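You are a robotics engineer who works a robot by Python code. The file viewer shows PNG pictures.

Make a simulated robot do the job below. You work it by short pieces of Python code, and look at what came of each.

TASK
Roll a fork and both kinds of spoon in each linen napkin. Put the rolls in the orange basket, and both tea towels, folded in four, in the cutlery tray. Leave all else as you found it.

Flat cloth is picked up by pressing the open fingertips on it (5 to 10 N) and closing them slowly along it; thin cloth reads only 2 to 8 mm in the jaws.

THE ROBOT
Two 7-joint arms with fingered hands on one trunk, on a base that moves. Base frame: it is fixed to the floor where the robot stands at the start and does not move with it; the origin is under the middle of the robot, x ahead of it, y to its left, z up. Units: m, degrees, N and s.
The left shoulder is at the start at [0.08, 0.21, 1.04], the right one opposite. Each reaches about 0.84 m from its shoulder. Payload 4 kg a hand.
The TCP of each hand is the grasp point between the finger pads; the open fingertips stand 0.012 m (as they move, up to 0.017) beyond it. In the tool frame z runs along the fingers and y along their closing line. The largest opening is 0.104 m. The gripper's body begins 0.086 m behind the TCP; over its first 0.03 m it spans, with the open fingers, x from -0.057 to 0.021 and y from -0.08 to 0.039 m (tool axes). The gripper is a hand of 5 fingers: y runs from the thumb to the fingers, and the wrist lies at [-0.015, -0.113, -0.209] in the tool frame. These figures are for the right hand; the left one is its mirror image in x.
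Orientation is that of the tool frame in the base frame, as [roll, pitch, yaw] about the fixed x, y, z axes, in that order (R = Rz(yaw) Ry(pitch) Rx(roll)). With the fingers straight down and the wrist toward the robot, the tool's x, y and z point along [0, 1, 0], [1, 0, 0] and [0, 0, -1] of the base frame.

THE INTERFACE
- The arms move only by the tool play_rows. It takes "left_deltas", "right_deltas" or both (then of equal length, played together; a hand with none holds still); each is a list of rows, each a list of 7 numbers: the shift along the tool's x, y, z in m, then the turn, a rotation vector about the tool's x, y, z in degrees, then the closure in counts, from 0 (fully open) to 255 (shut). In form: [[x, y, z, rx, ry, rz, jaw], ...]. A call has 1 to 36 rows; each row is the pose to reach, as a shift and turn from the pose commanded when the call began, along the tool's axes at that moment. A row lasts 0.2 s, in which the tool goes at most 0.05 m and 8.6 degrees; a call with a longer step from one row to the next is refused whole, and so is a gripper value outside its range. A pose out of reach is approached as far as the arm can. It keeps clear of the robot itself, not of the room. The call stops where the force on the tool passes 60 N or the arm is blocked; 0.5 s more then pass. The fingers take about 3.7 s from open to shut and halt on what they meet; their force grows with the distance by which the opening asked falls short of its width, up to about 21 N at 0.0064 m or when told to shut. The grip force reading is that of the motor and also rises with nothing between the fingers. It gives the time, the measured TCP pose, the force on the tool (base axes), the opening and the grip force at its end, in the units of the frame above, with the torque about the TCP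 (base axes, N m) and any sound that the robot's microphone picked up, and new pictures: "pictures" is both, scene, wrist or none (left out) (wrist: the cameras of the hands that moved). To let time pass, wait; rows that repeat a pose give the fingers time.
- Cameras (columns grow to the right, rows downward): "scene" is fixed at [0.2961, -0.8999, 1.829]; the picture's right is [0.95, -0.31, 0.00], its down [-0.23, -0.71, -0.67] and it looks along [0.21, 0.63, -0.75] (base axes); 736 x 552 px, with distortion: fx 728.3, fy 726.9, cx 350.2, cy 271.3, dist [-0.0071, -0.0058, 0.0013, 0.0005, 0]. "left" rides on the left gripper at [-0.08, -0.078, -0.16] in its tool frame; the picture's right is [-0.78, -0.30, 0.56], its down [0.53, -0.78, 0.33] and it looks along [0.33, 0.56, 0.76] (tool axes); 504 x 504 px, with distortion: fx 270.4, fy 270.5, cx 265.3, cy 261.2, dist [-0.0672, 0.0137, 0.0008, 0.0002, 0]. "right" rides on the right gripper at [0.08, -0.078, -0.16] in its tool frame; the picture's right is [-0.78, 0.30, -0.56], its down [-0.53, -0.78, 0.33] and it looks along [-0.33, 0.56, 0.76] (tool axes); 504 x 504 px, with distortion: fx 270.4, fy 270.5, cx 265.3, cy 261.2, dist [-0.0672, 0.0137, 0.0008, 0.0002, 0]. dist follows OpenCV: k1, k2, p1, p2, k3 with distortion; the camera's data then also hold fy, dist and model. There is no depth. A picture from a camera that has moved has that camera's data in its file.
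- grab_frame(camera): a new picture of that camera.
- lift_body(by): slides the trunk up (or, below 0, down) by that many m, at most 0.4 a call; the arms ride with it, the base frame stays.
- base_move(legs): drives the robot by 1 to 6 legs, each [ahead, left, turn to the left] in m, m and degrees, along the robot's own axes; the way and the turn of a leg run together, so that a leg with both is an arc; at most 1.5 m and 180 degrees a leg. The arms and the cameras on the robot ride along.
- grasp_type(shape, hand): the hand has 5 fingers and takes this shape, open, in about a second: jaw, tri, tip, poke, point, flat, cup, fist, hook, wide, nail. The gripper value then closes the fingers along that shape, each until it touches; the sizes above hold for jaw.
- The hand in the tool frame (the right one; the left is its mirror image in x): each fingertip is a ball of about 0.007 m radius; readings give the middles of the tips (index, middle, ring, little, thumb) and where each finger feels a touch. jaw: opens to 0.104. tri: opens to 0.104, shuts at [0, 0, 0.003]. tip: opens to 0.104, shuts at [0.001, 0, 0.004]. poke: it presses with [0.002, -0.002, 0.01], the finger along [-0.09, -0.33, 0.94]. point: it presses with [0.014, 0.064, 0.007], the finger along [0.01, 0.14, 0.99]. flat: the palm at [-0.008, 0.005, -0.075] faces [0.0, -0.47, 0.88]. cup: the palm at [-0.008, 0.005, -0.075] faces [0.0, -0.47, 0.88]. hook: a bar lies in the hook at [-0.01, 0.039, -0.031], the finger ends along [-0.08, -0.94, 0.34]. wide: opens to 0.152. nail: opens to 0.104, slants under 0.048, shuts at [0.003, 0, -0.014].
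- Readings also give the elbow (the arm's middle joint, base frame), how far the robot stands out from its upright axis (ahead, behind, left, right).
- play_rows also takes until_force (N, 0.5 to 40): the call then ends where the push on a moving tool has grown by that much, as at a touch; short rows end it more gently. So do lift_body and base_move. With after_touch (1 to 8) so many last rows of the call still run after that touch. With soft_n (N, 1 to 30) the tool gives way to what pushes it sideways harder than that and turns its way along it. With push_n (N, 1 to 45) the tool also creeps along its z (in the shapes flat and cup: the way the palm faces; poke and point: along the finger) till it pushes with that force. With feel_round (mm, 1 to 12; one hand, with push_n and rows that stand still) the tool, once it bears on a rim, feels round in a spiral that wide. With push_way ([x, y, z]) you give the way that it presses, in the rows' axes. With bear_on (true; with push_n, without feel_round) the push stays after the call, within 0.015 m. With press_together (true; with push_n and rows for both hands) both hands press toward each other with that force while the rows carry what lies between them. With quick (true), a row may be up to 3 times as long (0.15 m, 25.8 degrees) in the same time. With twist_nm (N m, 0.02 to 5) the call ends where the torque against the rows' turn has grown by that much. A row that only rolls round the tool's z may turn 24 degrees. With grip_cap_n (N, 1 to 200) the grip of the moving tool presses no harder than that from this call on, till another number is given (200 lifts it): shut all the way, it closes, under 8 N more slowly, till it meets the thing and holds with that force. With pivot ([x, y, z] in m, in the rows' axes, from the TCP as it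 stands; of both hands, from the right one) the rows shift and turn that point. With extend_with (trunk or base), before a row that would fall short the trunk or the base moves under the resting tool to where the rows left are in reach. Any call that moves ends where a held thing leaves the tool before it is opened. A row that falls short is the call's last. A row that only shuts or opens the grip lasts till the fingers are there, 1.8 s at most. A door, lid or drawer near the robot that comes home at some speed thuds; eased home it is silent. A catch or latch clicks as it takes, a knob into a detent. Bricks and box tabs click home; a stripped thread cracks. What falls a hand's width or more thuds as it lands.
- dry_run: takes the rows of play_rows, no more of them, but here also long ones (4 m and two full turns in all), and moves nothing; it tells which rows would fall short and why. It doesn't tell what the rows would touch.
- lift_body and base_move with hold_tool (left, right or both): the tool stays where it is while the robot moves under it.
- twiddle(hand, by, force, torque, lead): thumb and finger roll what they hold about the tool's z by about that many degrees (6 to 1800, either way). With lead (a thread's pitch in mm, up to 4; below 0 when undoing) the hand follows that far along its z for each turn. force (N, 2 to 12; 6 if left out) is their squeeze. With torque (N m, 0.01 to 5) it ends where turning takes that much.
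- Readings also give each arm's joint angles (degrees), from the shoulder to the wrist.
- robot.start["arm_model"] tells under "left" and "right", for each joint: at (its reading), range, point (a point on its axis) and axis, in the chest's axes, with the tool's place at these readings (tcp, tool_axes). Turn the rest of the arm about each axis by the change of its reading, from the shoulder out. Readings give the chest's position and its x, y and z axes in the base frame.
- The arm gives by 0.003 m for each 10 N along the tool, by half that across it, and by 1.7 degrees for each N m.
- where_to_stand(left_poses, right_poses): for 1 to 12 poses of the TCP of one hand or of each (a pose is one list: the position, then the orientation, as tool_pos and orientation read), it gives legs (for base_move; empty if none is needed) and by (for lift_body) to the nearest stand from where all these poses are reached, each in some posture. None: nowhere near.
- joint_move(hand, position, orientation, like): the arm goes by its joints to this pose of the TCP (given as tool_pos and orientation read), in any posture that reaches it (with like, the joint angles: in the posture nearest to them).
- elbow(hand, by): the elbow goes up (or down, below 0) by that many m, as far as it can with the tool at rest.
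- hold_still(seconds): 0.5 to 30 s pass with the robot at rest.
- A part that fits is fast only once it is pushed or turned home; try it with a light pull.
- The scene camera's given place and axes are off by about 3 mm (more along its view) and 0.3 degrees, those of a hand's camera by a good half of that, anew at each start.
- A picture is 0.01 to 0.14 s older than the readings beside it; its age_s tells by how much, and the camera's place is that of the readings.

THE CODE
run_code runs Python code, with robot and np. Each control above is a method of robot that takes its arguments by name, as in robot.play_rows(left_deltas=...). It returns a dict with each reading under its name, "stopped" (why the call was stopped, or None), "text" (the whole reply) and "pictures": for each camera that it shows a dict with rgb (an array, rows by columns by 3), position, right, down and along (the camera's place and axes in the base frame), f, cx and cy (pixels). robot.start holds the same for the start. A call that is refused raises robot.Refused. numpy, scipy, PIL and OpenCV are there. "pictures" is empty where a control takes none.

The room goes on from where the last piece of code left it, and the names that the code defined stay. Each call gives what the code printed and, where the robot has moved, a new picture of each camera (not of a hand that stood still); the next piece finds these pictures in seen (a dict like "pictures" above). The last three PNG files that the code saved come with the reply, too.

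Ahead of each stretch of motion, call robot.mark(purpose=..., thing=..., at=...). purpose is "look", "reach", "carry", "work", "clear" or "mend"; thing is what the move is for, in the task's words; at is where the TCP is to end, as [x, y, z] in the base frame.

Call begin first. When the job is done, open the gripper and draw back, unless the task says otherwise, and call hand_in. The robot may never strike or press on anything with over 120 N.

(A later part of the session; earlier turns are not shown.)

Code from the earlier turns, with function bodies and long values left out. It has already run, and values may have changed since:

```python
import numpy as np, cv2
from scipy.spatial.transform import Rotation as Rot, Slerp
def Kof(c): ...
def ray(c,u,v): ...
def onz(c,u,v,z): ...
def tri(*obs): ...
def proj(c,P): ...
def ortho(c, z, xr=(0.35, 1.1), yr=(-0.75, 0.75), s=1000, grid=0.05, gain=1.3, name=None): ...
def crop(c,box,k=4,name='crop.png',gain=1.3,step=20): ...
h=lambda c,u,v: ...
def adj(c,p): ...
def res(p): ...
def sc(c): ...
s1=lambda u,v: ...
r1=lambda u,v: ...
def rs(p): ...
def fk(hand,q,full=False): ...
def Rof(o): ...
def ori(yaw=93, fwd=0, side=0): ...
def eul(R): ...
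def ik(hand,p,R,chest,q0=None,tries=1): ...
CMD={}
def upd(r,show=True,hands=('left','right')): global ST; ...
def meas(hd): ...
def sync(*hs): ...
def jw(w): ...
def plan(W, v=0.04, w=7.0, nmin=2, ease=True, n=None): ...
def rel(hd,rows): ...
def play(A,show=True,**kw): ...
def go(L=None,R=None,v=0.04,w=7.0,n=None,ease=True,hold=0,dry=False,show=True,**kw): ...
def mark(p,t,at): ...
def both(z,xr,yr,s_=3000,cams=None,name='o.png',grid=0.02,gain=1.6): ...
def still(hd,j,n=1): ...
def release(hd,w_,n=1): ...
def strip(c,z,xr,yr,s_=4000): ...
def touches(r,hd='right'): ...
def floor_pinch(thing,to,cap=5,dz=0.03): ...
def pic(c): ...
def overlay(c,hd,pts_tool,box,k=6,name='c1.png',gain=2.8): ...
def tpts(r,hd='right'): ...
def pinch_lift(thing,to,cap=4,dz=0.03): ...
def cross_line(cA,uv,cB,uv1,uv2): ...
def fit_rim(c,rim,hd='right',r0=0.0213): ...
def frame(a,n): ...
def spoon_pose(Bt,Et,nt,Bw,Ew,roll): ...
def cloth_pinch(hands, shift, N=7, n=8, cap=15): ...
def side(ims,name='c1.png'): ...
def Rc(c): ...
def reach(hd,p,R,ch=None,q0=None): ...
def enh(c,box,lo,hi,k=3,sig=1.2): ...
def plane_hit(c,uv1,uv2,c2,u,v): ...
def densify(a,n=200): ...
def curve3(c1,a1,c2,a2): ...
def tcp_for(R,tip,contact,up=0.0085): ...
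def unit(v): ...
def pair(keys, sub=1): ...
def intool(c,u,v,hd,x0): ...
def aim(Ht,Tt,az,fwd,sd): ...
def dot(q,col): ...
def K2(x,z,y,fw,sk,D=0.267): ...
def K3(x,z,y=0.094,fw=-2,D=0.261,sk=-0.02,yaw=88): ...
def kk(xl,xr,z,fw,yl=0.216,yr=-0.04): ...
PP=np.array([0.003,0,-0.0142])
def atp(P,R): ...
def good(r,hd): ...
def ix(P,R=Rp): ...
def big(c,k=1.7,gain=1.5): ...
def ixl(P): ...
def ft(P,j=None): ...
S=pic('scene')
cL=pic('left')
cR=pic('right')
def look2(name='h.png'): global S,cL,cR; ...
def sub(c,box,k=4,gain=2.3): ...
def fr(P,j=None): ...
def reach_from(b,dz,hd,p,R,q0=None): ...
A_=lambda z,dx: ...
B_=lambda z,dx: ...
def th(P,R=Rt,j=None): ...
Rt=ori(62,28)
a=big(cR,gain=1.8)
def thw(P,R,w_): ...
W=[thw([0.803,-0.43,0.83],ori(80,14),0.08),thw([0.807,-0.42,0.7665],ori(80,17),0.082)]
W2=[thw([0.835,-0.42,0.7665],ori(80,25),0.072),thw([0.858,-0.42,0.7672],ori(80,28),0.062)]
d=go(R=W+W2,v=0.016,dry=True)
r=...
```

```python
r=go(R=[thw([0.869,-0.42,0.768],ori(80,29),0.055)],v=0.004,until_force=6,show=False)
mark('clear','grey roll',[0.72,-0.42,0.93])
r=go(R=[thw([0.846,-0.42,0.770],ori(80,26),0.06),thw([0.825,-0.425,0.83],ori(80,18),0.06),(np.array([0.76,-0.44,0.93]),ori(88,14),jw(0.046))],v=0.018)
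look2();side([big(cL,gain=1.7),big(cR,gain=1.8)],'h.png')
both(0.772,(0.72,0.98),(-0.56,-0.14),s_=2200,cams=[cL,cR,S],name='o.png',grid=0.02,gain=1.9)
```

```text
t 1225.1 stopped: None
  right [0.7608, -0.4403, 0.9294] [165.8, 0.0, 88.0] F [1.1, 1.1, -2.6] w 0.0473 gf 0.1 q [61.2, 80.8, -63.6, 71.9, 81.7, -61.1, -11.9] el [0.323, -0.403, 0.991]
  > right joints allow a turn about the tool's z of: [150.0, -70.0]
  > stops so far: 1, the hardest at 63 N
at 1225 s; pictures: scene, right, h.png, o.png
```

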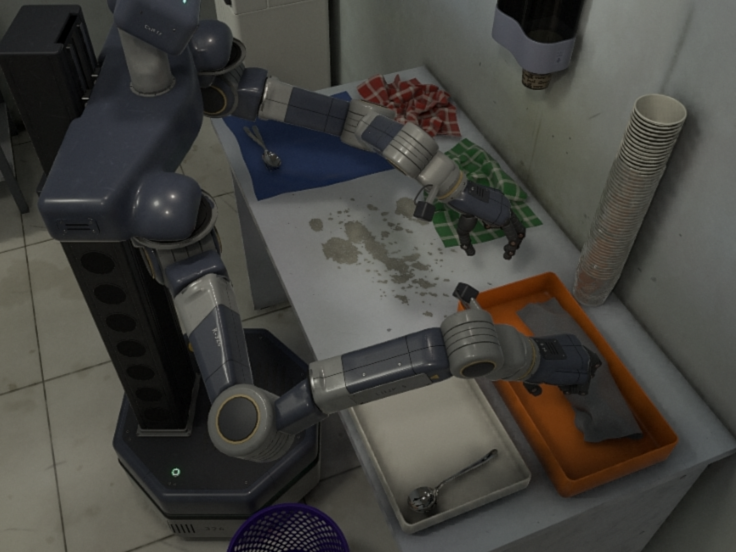

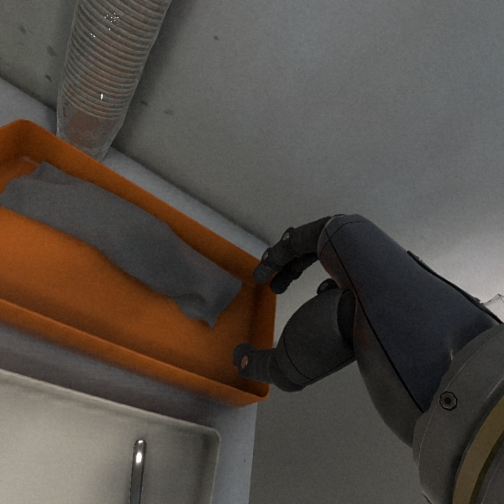

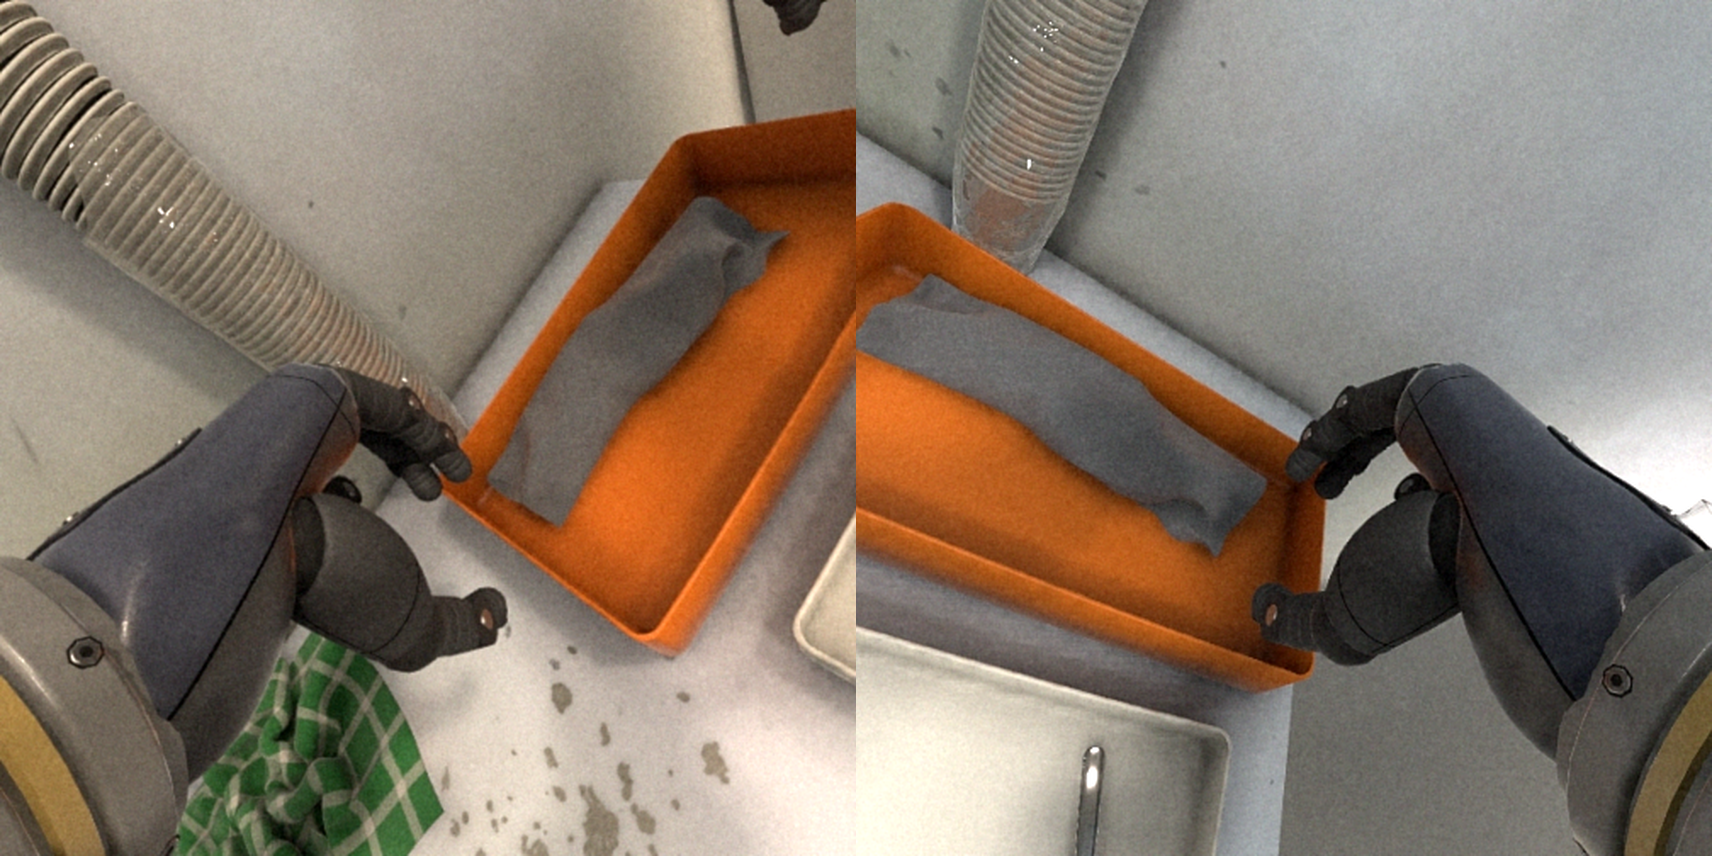

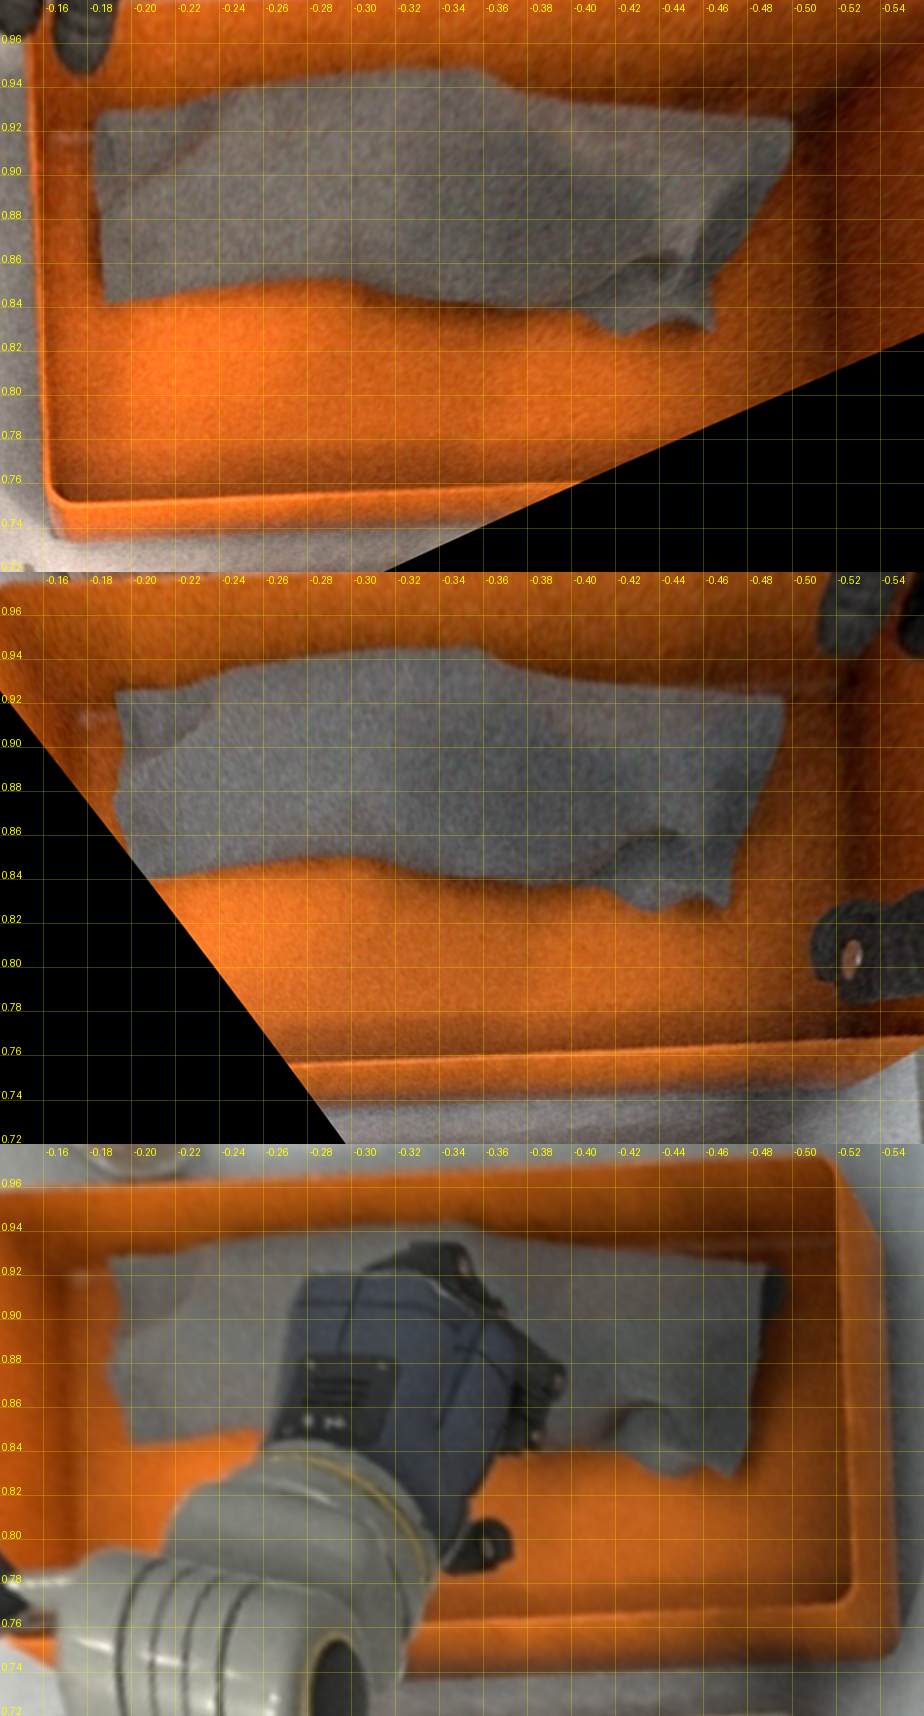

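```python
mark('reach','blue napkin',[0.65,-0.03,1.0])
r=robot.lift_body(by=0.09);upd(r,False)
r=robot.base_move(legs=[[-0.186,-0.0746,18.2]]);upd(r);sync()
print(r['robot x, y, heading'],r['chest position'])
look2()
both(0.754,(0.42,0.86),(0.2,0.66),s_=2200,cams=[S],name='o.png',grid=0.02,gain=1.9)
print(PP)
```

```text
t 1229.0 stopped: None
  left [0.655, -0.0296, 1.0043] [170.0, 0.3, 80.2] F [-0.4, -0.7, 1.1] w 0.0466 gf 0.1 q [-5.6, 74.6, -56.8, 77.8, 24.7, -90.7, 52.6] el [0.448, 0.269, 1.047]
  right [0.7155, -0.3054, 1.0187] [165.8, 0.0, 106.1] F [-1.4, 0.2, 0.0] w 0.0473 gf 0.0 q [61.4, 81.2, -64.3, 71.9, 82.3, -60.6, -11.8] el [0.286, -0.407, 1.083]
  > stops so far: 1, the hardest at 63 N
[0.081, 0.0713, -0.1] [0.0845, 0.0693, 1.1372]
[ 0.003   0.     -0.0142]
at 1229 s; pictures: scene, right, left, o.png
```

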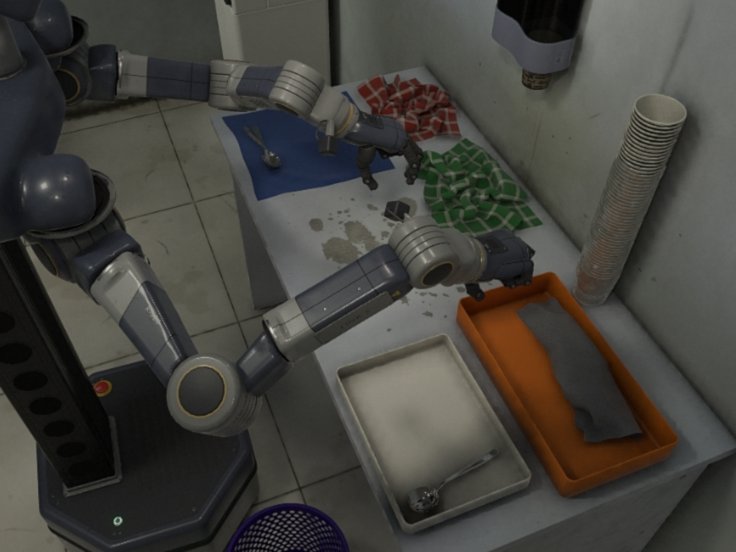

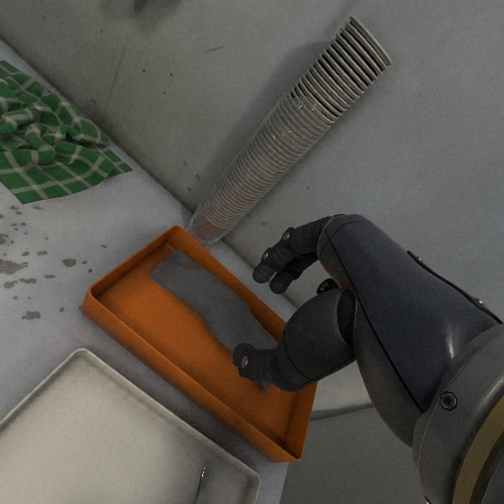

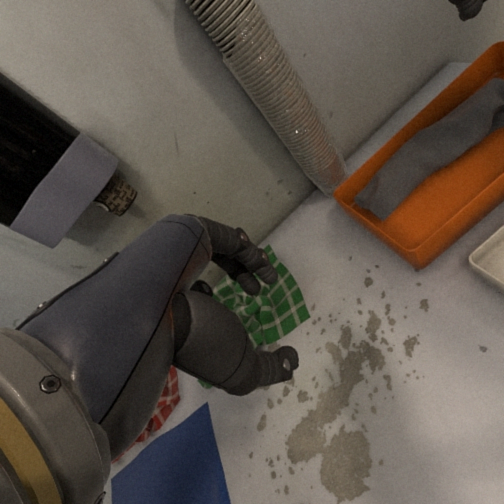

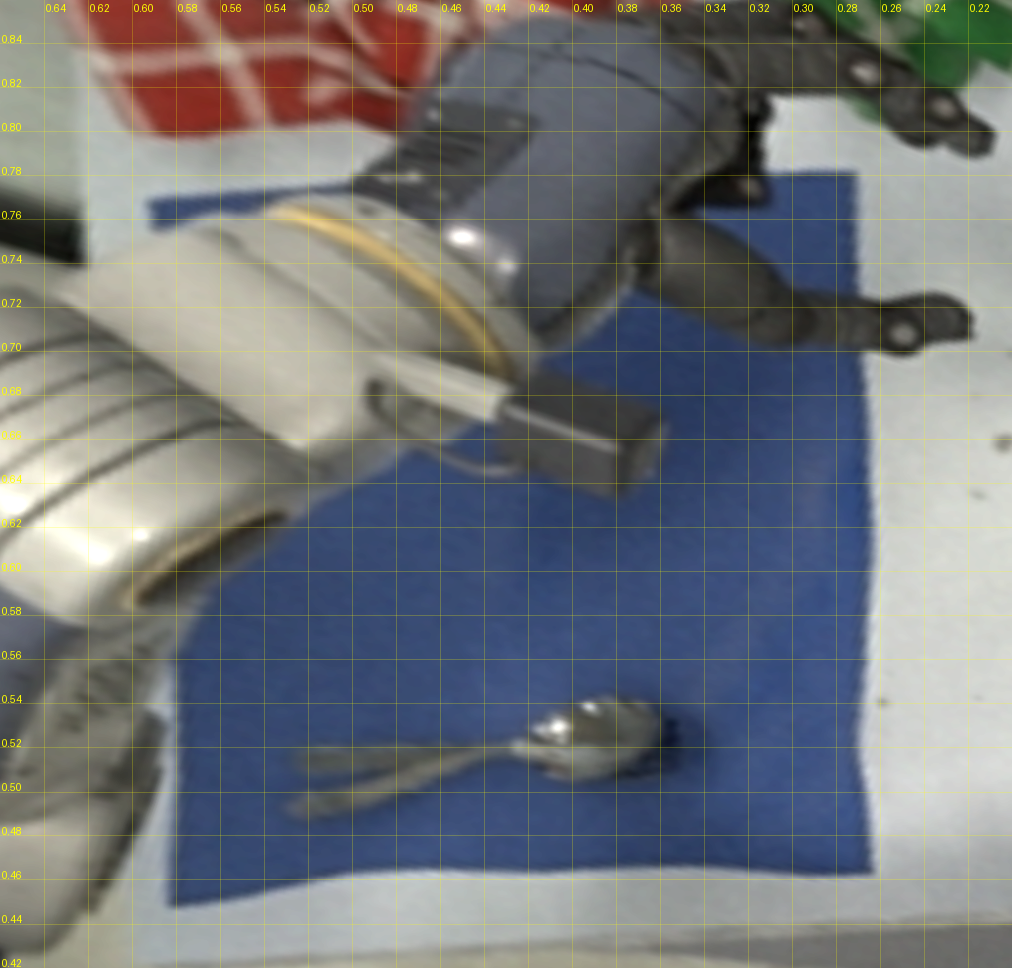

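```python
RL=ori(88,1)
mark('reach','blue napkin',[0.61,0.287,0.766])
Rw_=ori(70,8)
r=go(L=[(np.array([0.63,0.17,0.90]),ori(85,5),jw(0.07)),(np.array([0.61,0.286,0.81]),RL,0),(np.array([0.61,0.287,0.769]),RL,0)],
     R=[(np.array([0.64,-0.36,0.95]),Rw_,jw(0.046))],v=0.03)
print(r['left_fingertips'])
look2();side([big(cL,gain=1.7),big(cR,gain=1.8)],'h.png')
```

```text
Traceback (most recent call last):
  File "code409", line 4, in <module>
    r=go(L=[(np.array([0.63,0.17,0.90]),ori(85,5),jw(0.07)),(np.array([0.61,0.286,0.81]),RL,0),(np.array([0.61,0.287,0.769]),RL,0)],
  File "code9", line 62, in go
    A=plan(W,v,w,n=n,ease=ease)
  File "code9", line 29, in plan
    c.append(c[-1]+max(max(np.linalg.norm(P[i]-P[i-1])/v,np.degrees((RR[i-1].inv()*RR[i]).magnitude())/w,abs(J[i]-J[i-1])/20,1e-3) for P,RR,J in K.values()))
                   ~~~^^^^^^^^^^^^^^^^^^^^^^^^^^^^^^^^^^^^^^^^^^^^^^^^^^^^^^^^^^^^^^^^^^^^^^^^^^^^^^^^^^^^^^^^^^^^^^^^^^^^^^^^^^^^^^^^^^^^^^^^^^^^^^^^^^^^^^
  File "code9", line 29, in <genexpr>
    c.append(c[-1]+max(max(np.linalg.norm(P[i]-P[i-1])/v,np.degrees((RR[i-1].inv()*RR[i]).magnitude())/w,abs(J[i]-J[i-1])/20,1e-3) for P,RR,J in K.values()))
                                          ~^^^
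IndexError: index 2 is out of bounds for axis 0 with size 2
at 1229 s; pictures: none, as the robot has not moved
```

```python
from scipy.spatial.transform import Slerp
def steps(hd,p,R,j,n):
    p0,R0=CMD[hd];sl=Slerp([0,1],Rot.concatenate([R0,R]))
    return [(p0+(np.array(p)-p0)*(i/n),sl(i/n),j) for i in range(1,n+1)]
r=go(L=[(np.array([0.63,0.17,0.90]),ori(85,5),jw(0.07)),(np.array([0.61,0.286,0.81]),RL,0),(np.array([0.61,0.287,0.769]),RL,0)],
     R=steps('right',[0.64,-0.36,0.95],Rw_,jw(0.046),3),v=0.03)
print(r['left_fingertips'])
look2();side([big(cL,gain=1.7),big(cR,gain=1.8)],'h.png')
```

```text
t 1233.4 stopped: None
  left [0.61, 0.2866, 0.7685] [179.0, -0.1, 88.1] F [0.0, 0.8, 0.0] w 0.0948 gf 0.1 q [57.5, 34.1, -74.3, 96.9, 19.8, -68.9, 22.2] el [0.233, 0.429, 0.886]
  right [0.6398, -0.3593, 0.9504] [171.9, 0.0, 69.9] F [1.1, 1.4, 0.0] w 0.0473 gf 0.1 q [73.1, 76.5, -75.5, 92.6, 50.0, -67.9, 38.0] el [0.226, -0.423, 1.062]
  > left joints allow a turn about the tool's z of: [180.0, -90.0]
  > right joints allow a turn about the tool's z of: [150.0, -130.0]
  > stops so far: 1, the hardest at 63 N
[[-0.0089, 0.0579, 0.0027], [0.0097, 0.0589, 0.004], [0.0244, -0.0074, -0.056], [0.0359, -0.0077, -0.0626], [0.0003, -0.0605, 0.001]]
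at 1234 s; pictures: scene, right, left, h.png
```

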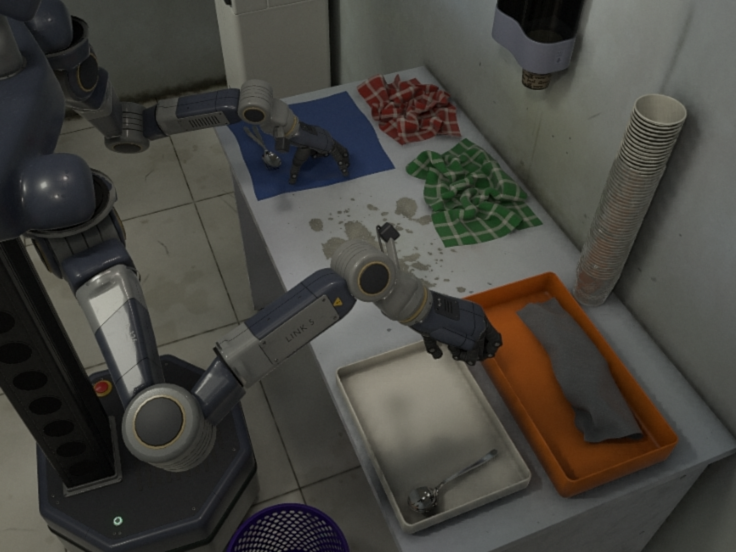

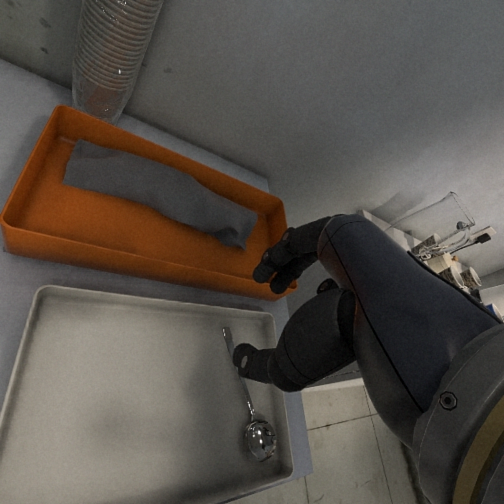

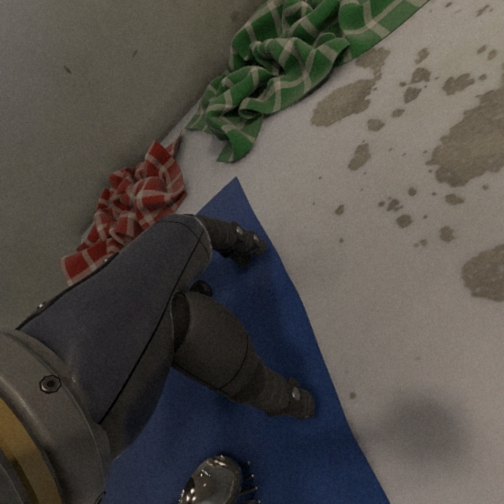

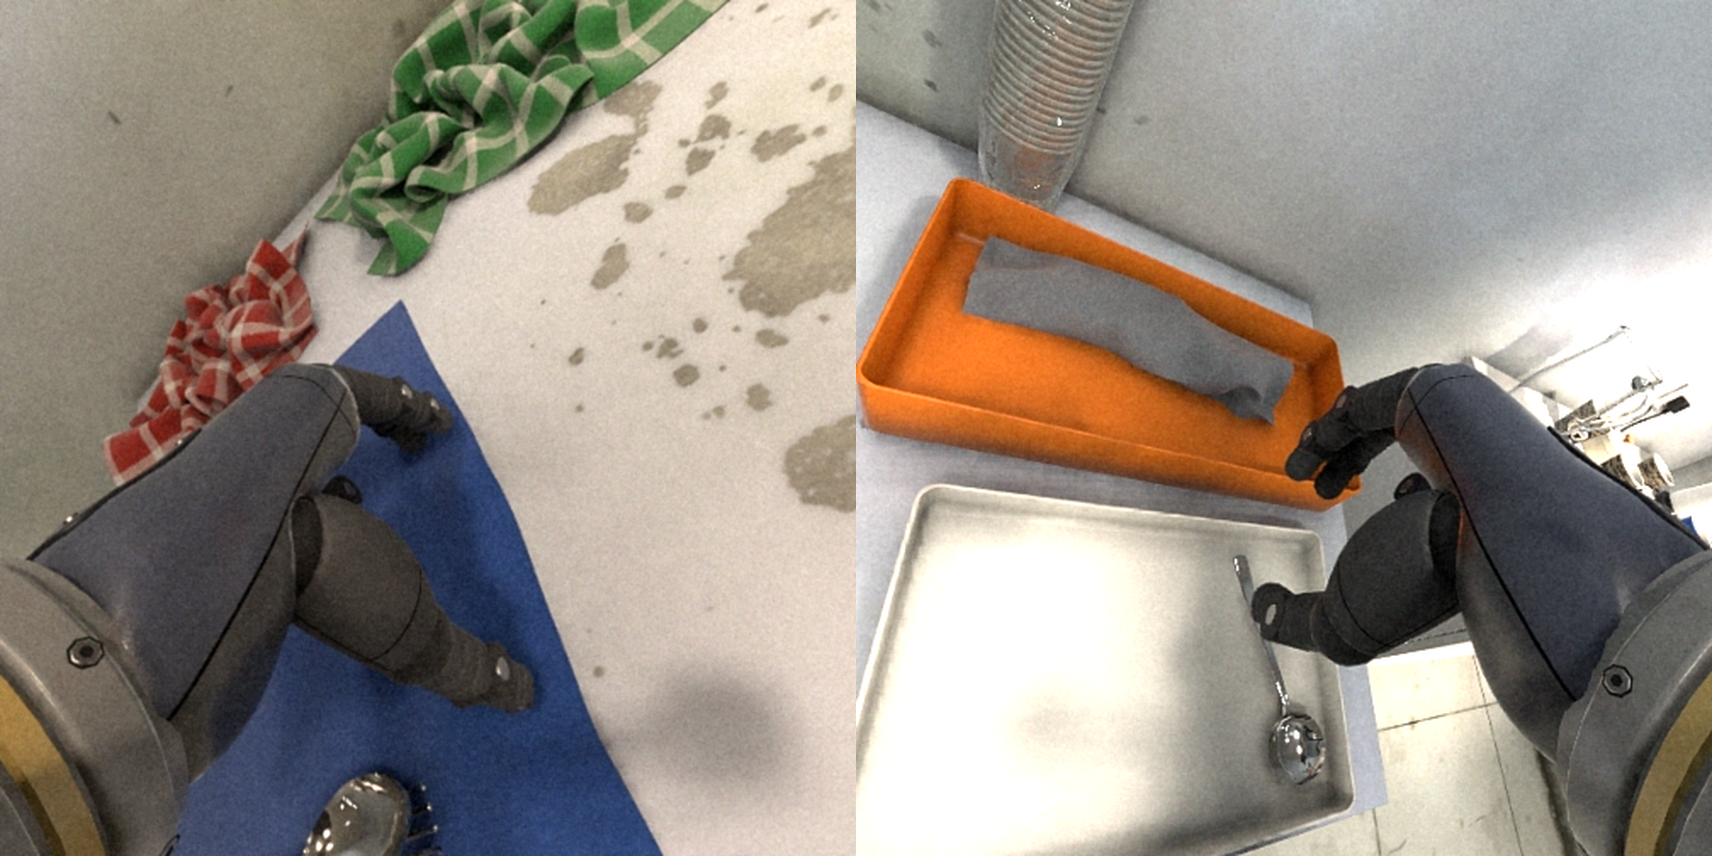

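```python
mark('carry','blue napkin',[0.613,0.0,0.762])
r=play({'left':[(*CMD['left'],0)]*4},push_n=5,show=False)
p=CMD['left'][0]
r=go(L=[(p+[0.001,-0.08,0],CMD['left'][1],None)],v=0.01,push_n=5)
look2();side([big(cL,gain=1.7),sub(S,(200,70,440,280),4,1.7)],'h.png')
```

```text
t 1237.6 stopped: None
  left [0.6118, 0.2071, 0.7612] [178.7, -0.2, 88.1] F [-0.4, 1.4, 4.5] w 0.0915 gf 0.1 q [42.6, 32.7, -72.6, 95.1, 10.7, -71.4, 34.4] el [0.264, 0.401, 0.881]
  > left joints allow a turn about the tool's z of: [190.0, -90.0]
  > stops so far: 1, the hardest at 63 N
at 1238 s; pictures: scene, left, h.png
```

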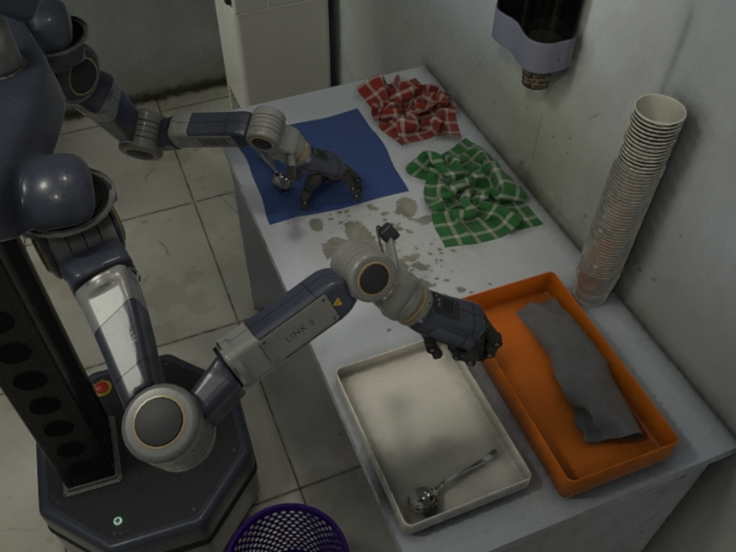

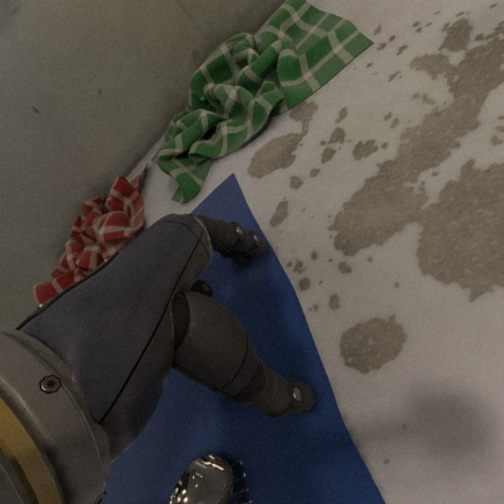

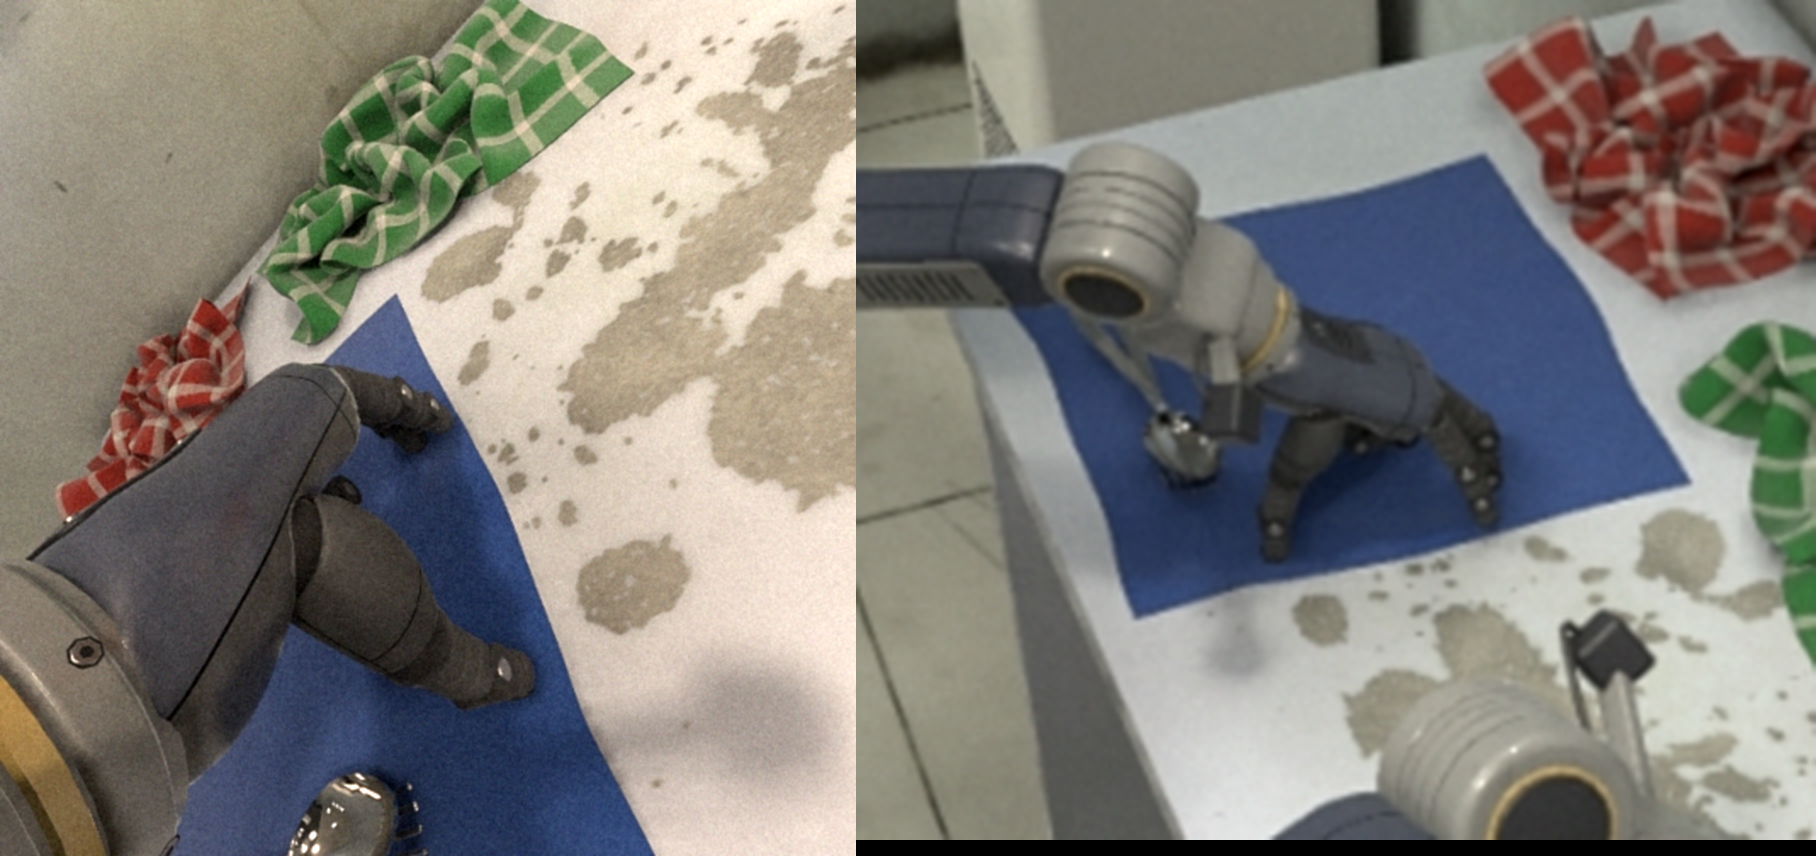

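```python
p=CMD['left'][0]
r=go(L=[(p+[0.002,-0.195,0],CMD['left'][1],None)],v=0.014,push_n=5)
mark('reach','fork and oval spoon',[0.49,0.19,0.83])
r=go(L=[(CMD['left'][0]+[0,0,0.03],RL,None)],v=0.012,show=False);sync('left')
r=go(L=[(np.array([0.58,0.08,0.845]),ori(60,2),jw(0.07)),(np.array([0.535,0.17,0.85]),ori(25,2),jw(0.056))],v=0.025)
look2();side([big(cL,gain=1.7),sub(S,(220,110,460,320),4,1.7)],'h.png')
both(0.754,(0.42,0.82),(-0.04,0.36),s_=2200,cams=[S,cL],name='o.png',grid=0.02,gain=1.9)
```

```text
t 1243.4 stopped: None
  left [0.6135, 0.0123, 0.7607] [178.7, -0.2, 88.1] F [-1.2, 2.1, 5.6] w 0.0911 gf 0.1 q [-0.8, 43.6, -62.5, 75.8, 5.0, -77.8, 60.5] el [0.361, 0.296, 0.914]
  > left joints allow a turn about the tool's z of: [130.0, -90.0]
  > stops so far: 1, the hardest at 63 N
t 1247.5 stopped: None
  left [0.5345, 0.1706, 0.85] [177.8, 0.0, 25.0] F [0.8, 0.2, 0.3] w 0.0561 gf 0.1 q [47.9, 42.5, -64.9, 102.7, 63.2, -82.2, -29.5] el [0.279, 0.439, 0.91]
  > left joints allow a turn about the tool's z of: [160.0, -100.0]
  > stops so far: 1, the hardest at 63 N
at 1248 s; pictures: scene, left, h.png, o.png
```

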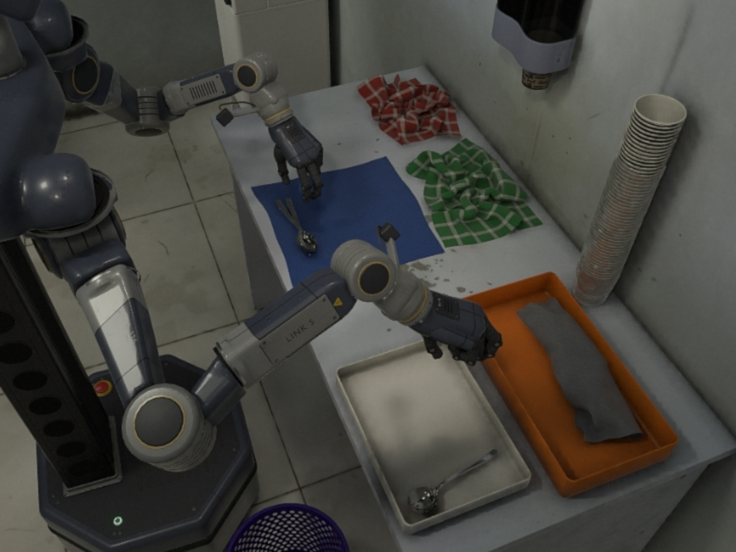

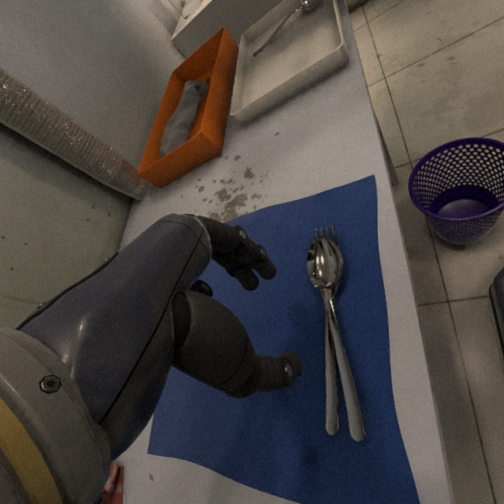

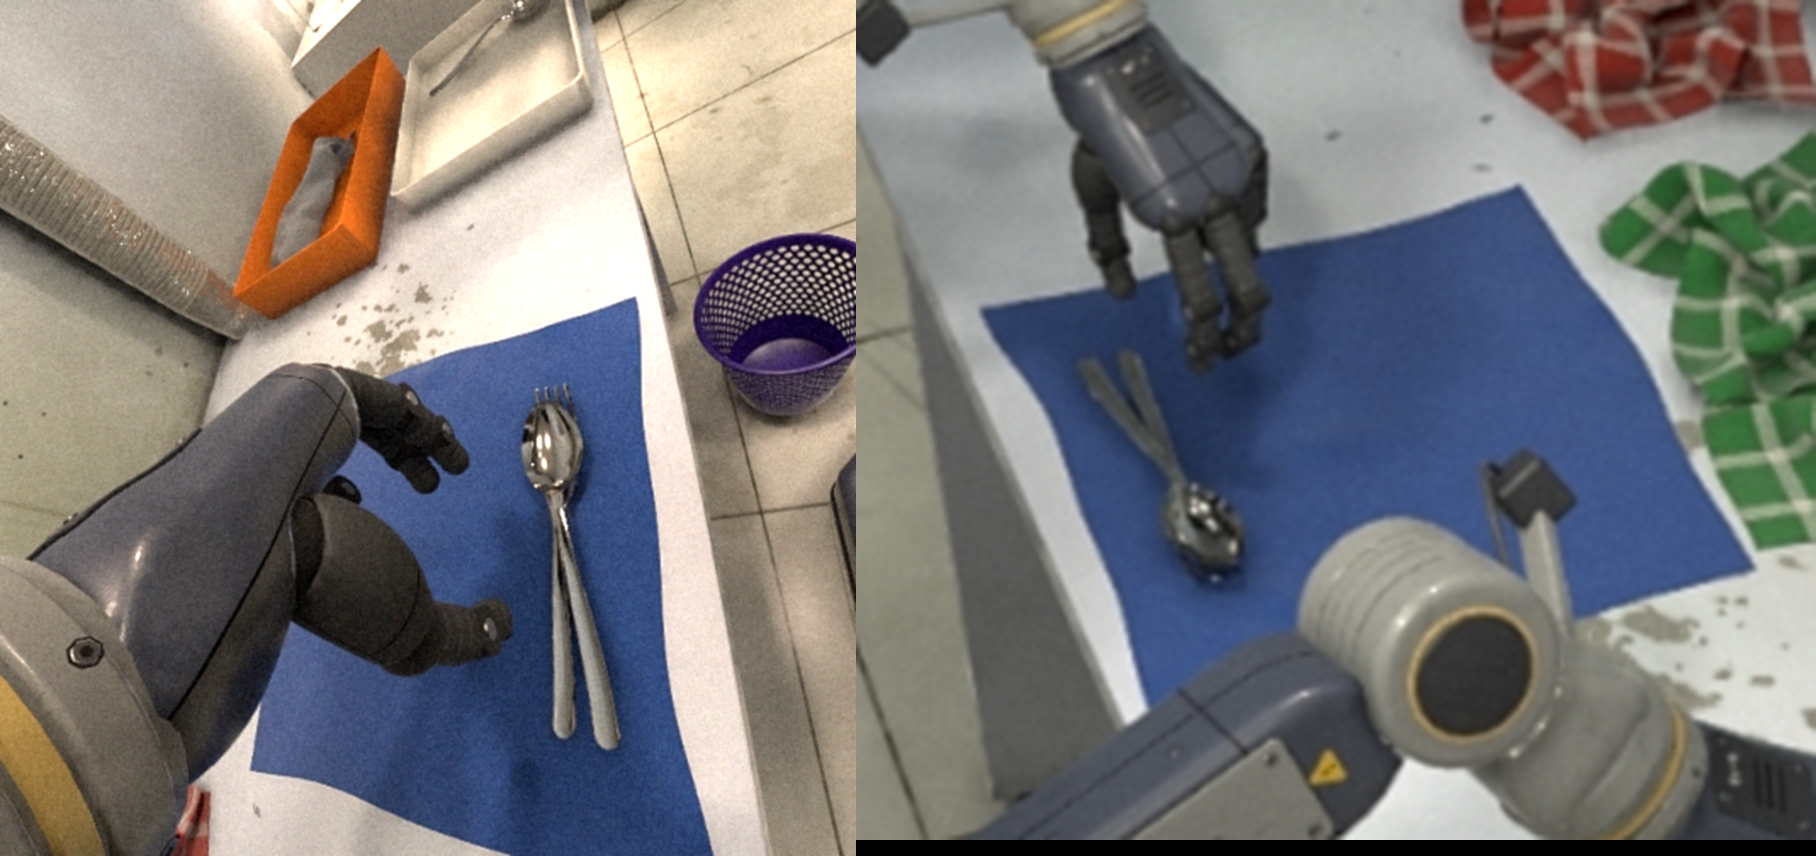

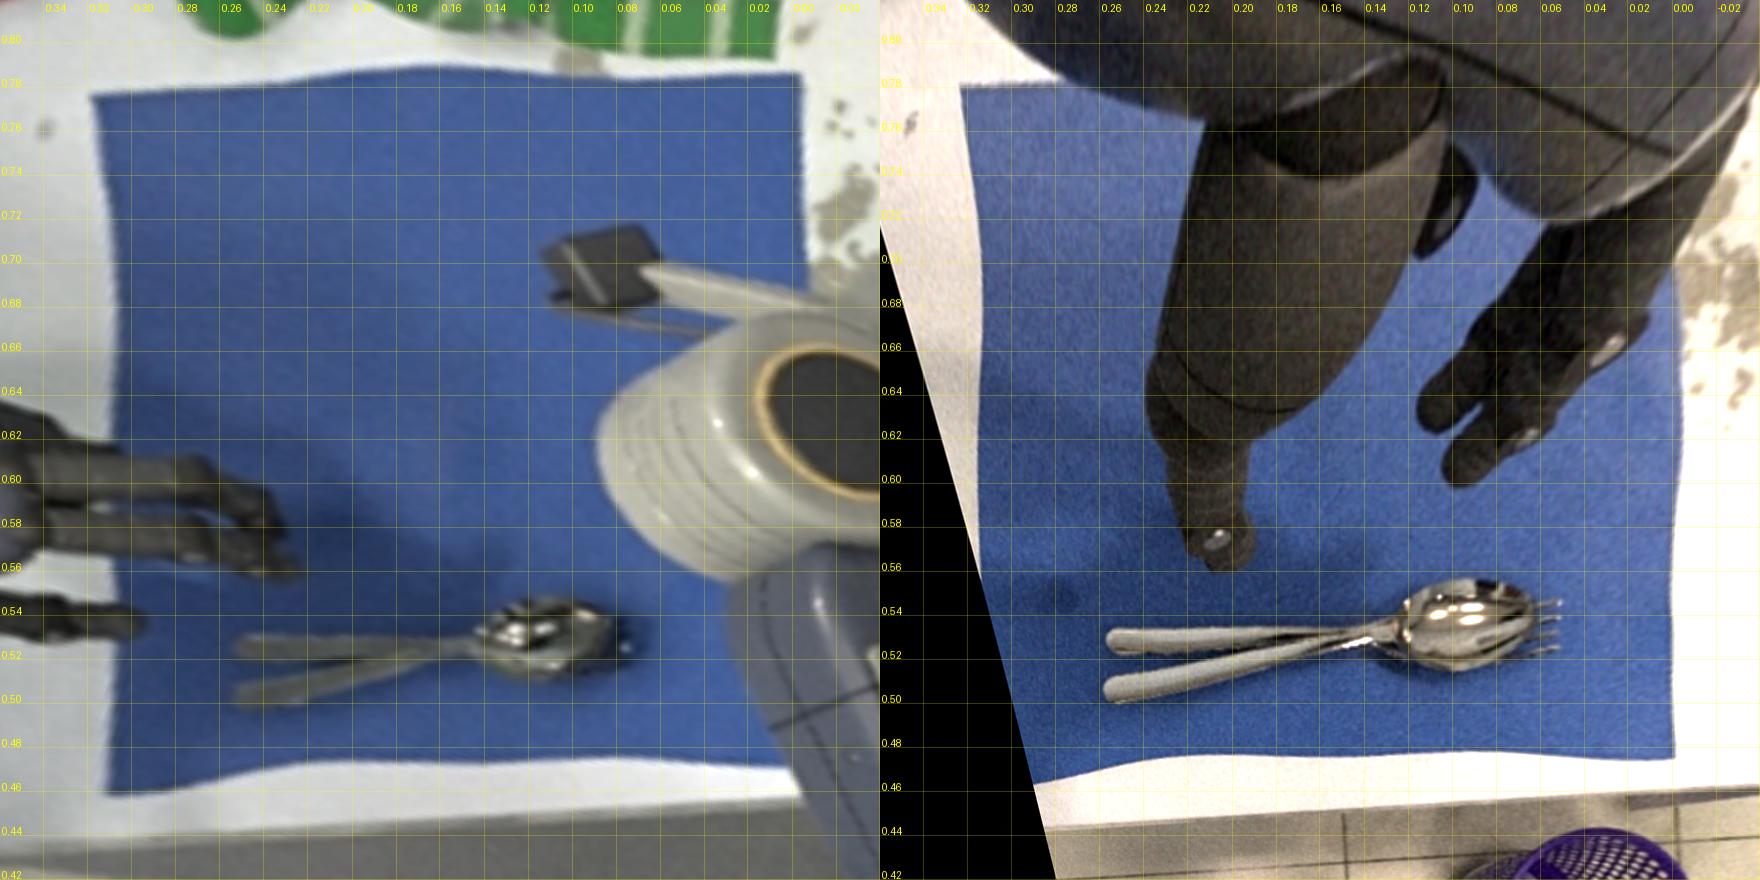

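```python
RL=ori(0,0.8)
W=[(np.array([0.497,0.19,0.80]),RL,jw(0.064)),(np.array([0.492,0.191,0.7667]),RL,None)]
d=go(L=W+[(np.array([0.584,0.191,0.7667]),RL,None)],v=0.02,dry=True)
if 'every row is in reach' in d['text']:
    r=go(L=W,v=0.014,show=False)
    mark('work','fork and oval spoon',[0.584,0.191,0.7667])
    r=go(L=[(np.array([0.535,0.191,0.7667]),RL,None)],v=0.005)
look2();side([big(cL,gain=1.7),sub(S,(240,150,380,290),6,1.9)],'h.png')
```

```text
12 rows; every row is in reach
left fingertips at the last pose, as now bent (base frame): [[0.575, 0.156, 0.763], [0.593, 0.156, 0.763], [0.609, 0.199, 0.822], [0.621, 0.2, 0.828], [0.584, 0.227, 0.763]]
t 1252.4 stopped: None
  left [0.5348, 0.1914, 0.7672] [179.2, 0.2, -0.2] F [-1.7, -0.6, -0.4] w 0.064 gf 0.1 q [46.5, 43.0, -69.3, 83.5, 74.8, -83.2, -65.7] el [0.285, 0.439, 0.914]
  > left joints allow a turn about the tool's z of: [130.0, -150.0]
  > stops so far: 1, the hardest at 63 N
at 1252 s; pictures: scene, left, h.png
```

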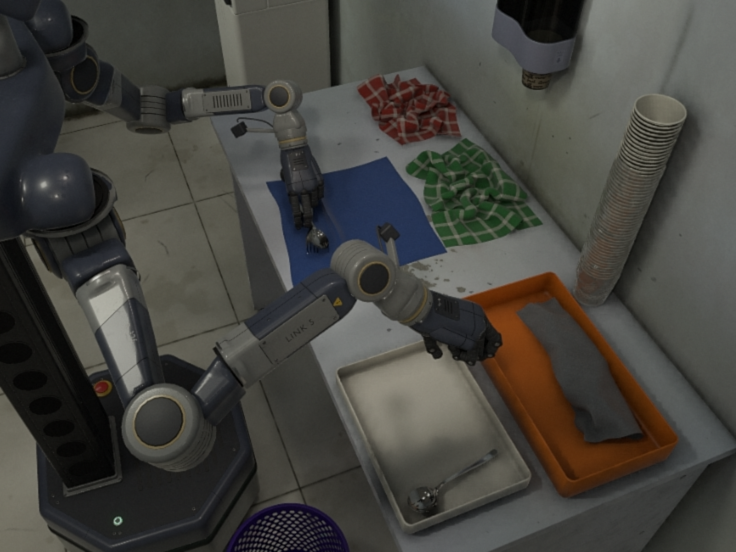

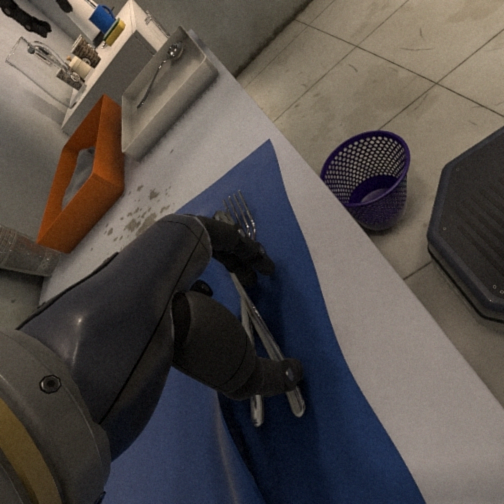

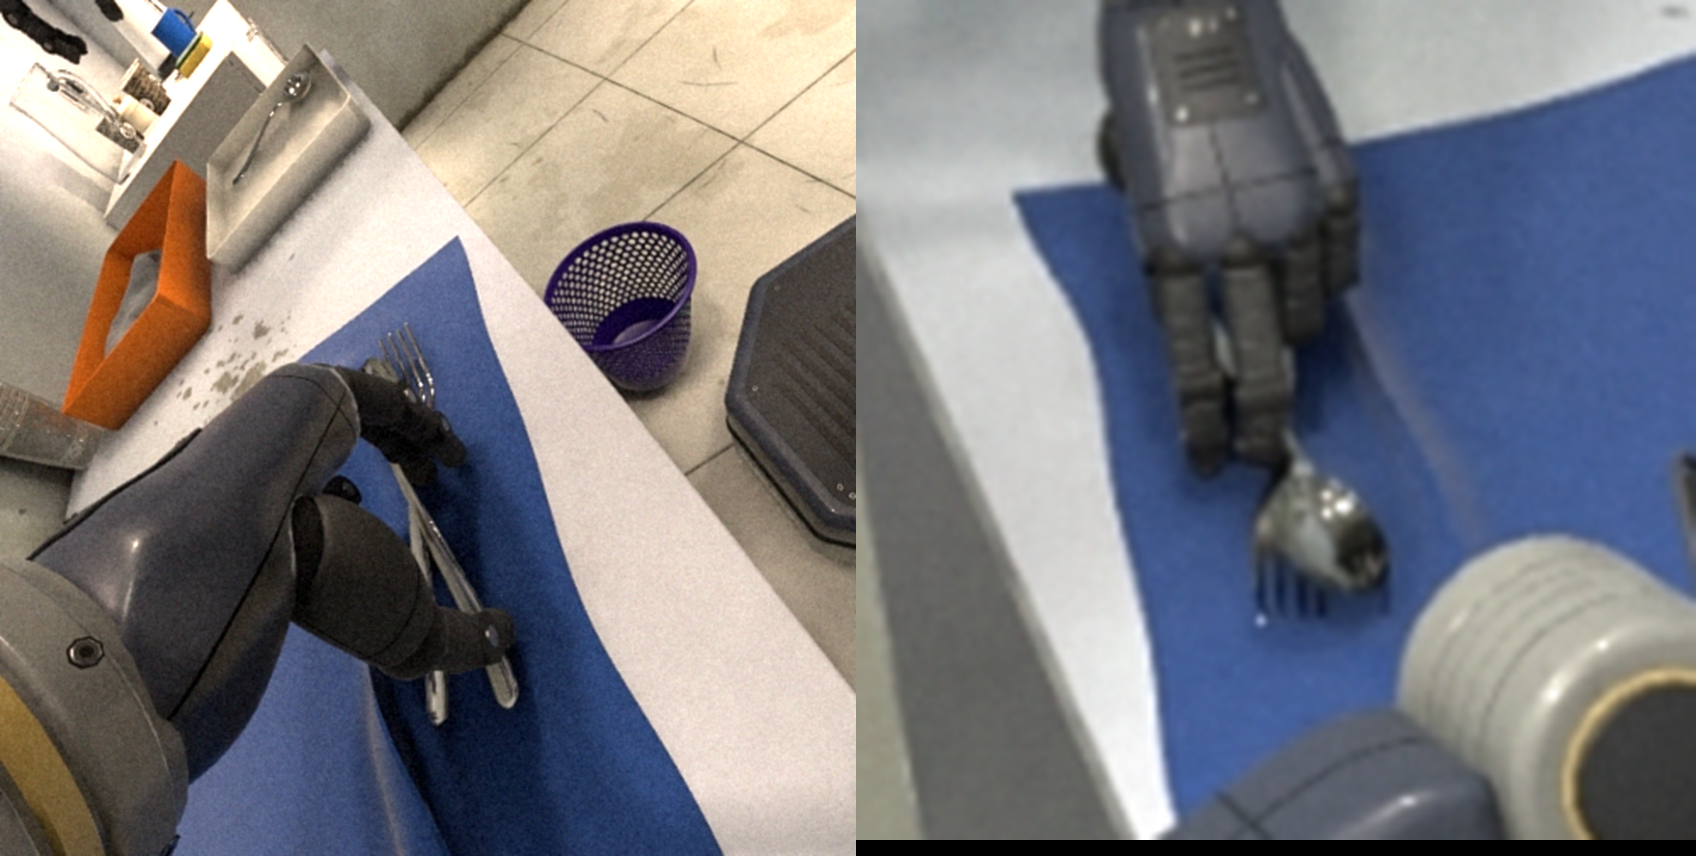

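```python
mark('mend','fork and oval spoon',[0.54,0.18,0.85])
r=go(L=[(np.array([0.529,0.191,0.785]),RL,None),(np.array([0.55,0.18,0.845]),ori(22,2),None)],v=0.012)
look2();side([big(cL,gain=1.9),sub(S,(240,150,380,290),6,1.9)],'h.png')
both(0.758,(0.44,0.68),(-0.04,0.36),s_=3000,cams=[S,cL],name='o.png',grid=0.02,gain=2.1)
```

```text
t 1254.5 stopped: None
  left [0.5502, 0.1801, 0.845] [178.2, 0.2, 21.8] F [-0.4, -0.4, 1.2] w 0.064 gf 0.0 q [46.8, 45.6, -64.4, 97.1, 67.6, -81.5, -35.1] el [0.29, 0.445, 0.921]
  > left joints allow a turn about the tool's z of: [150.0, -110.0]
  > stops so far: 1, the hardest at 63 N
at 1255 s; pictures: scene, left, h.png, o.png
```

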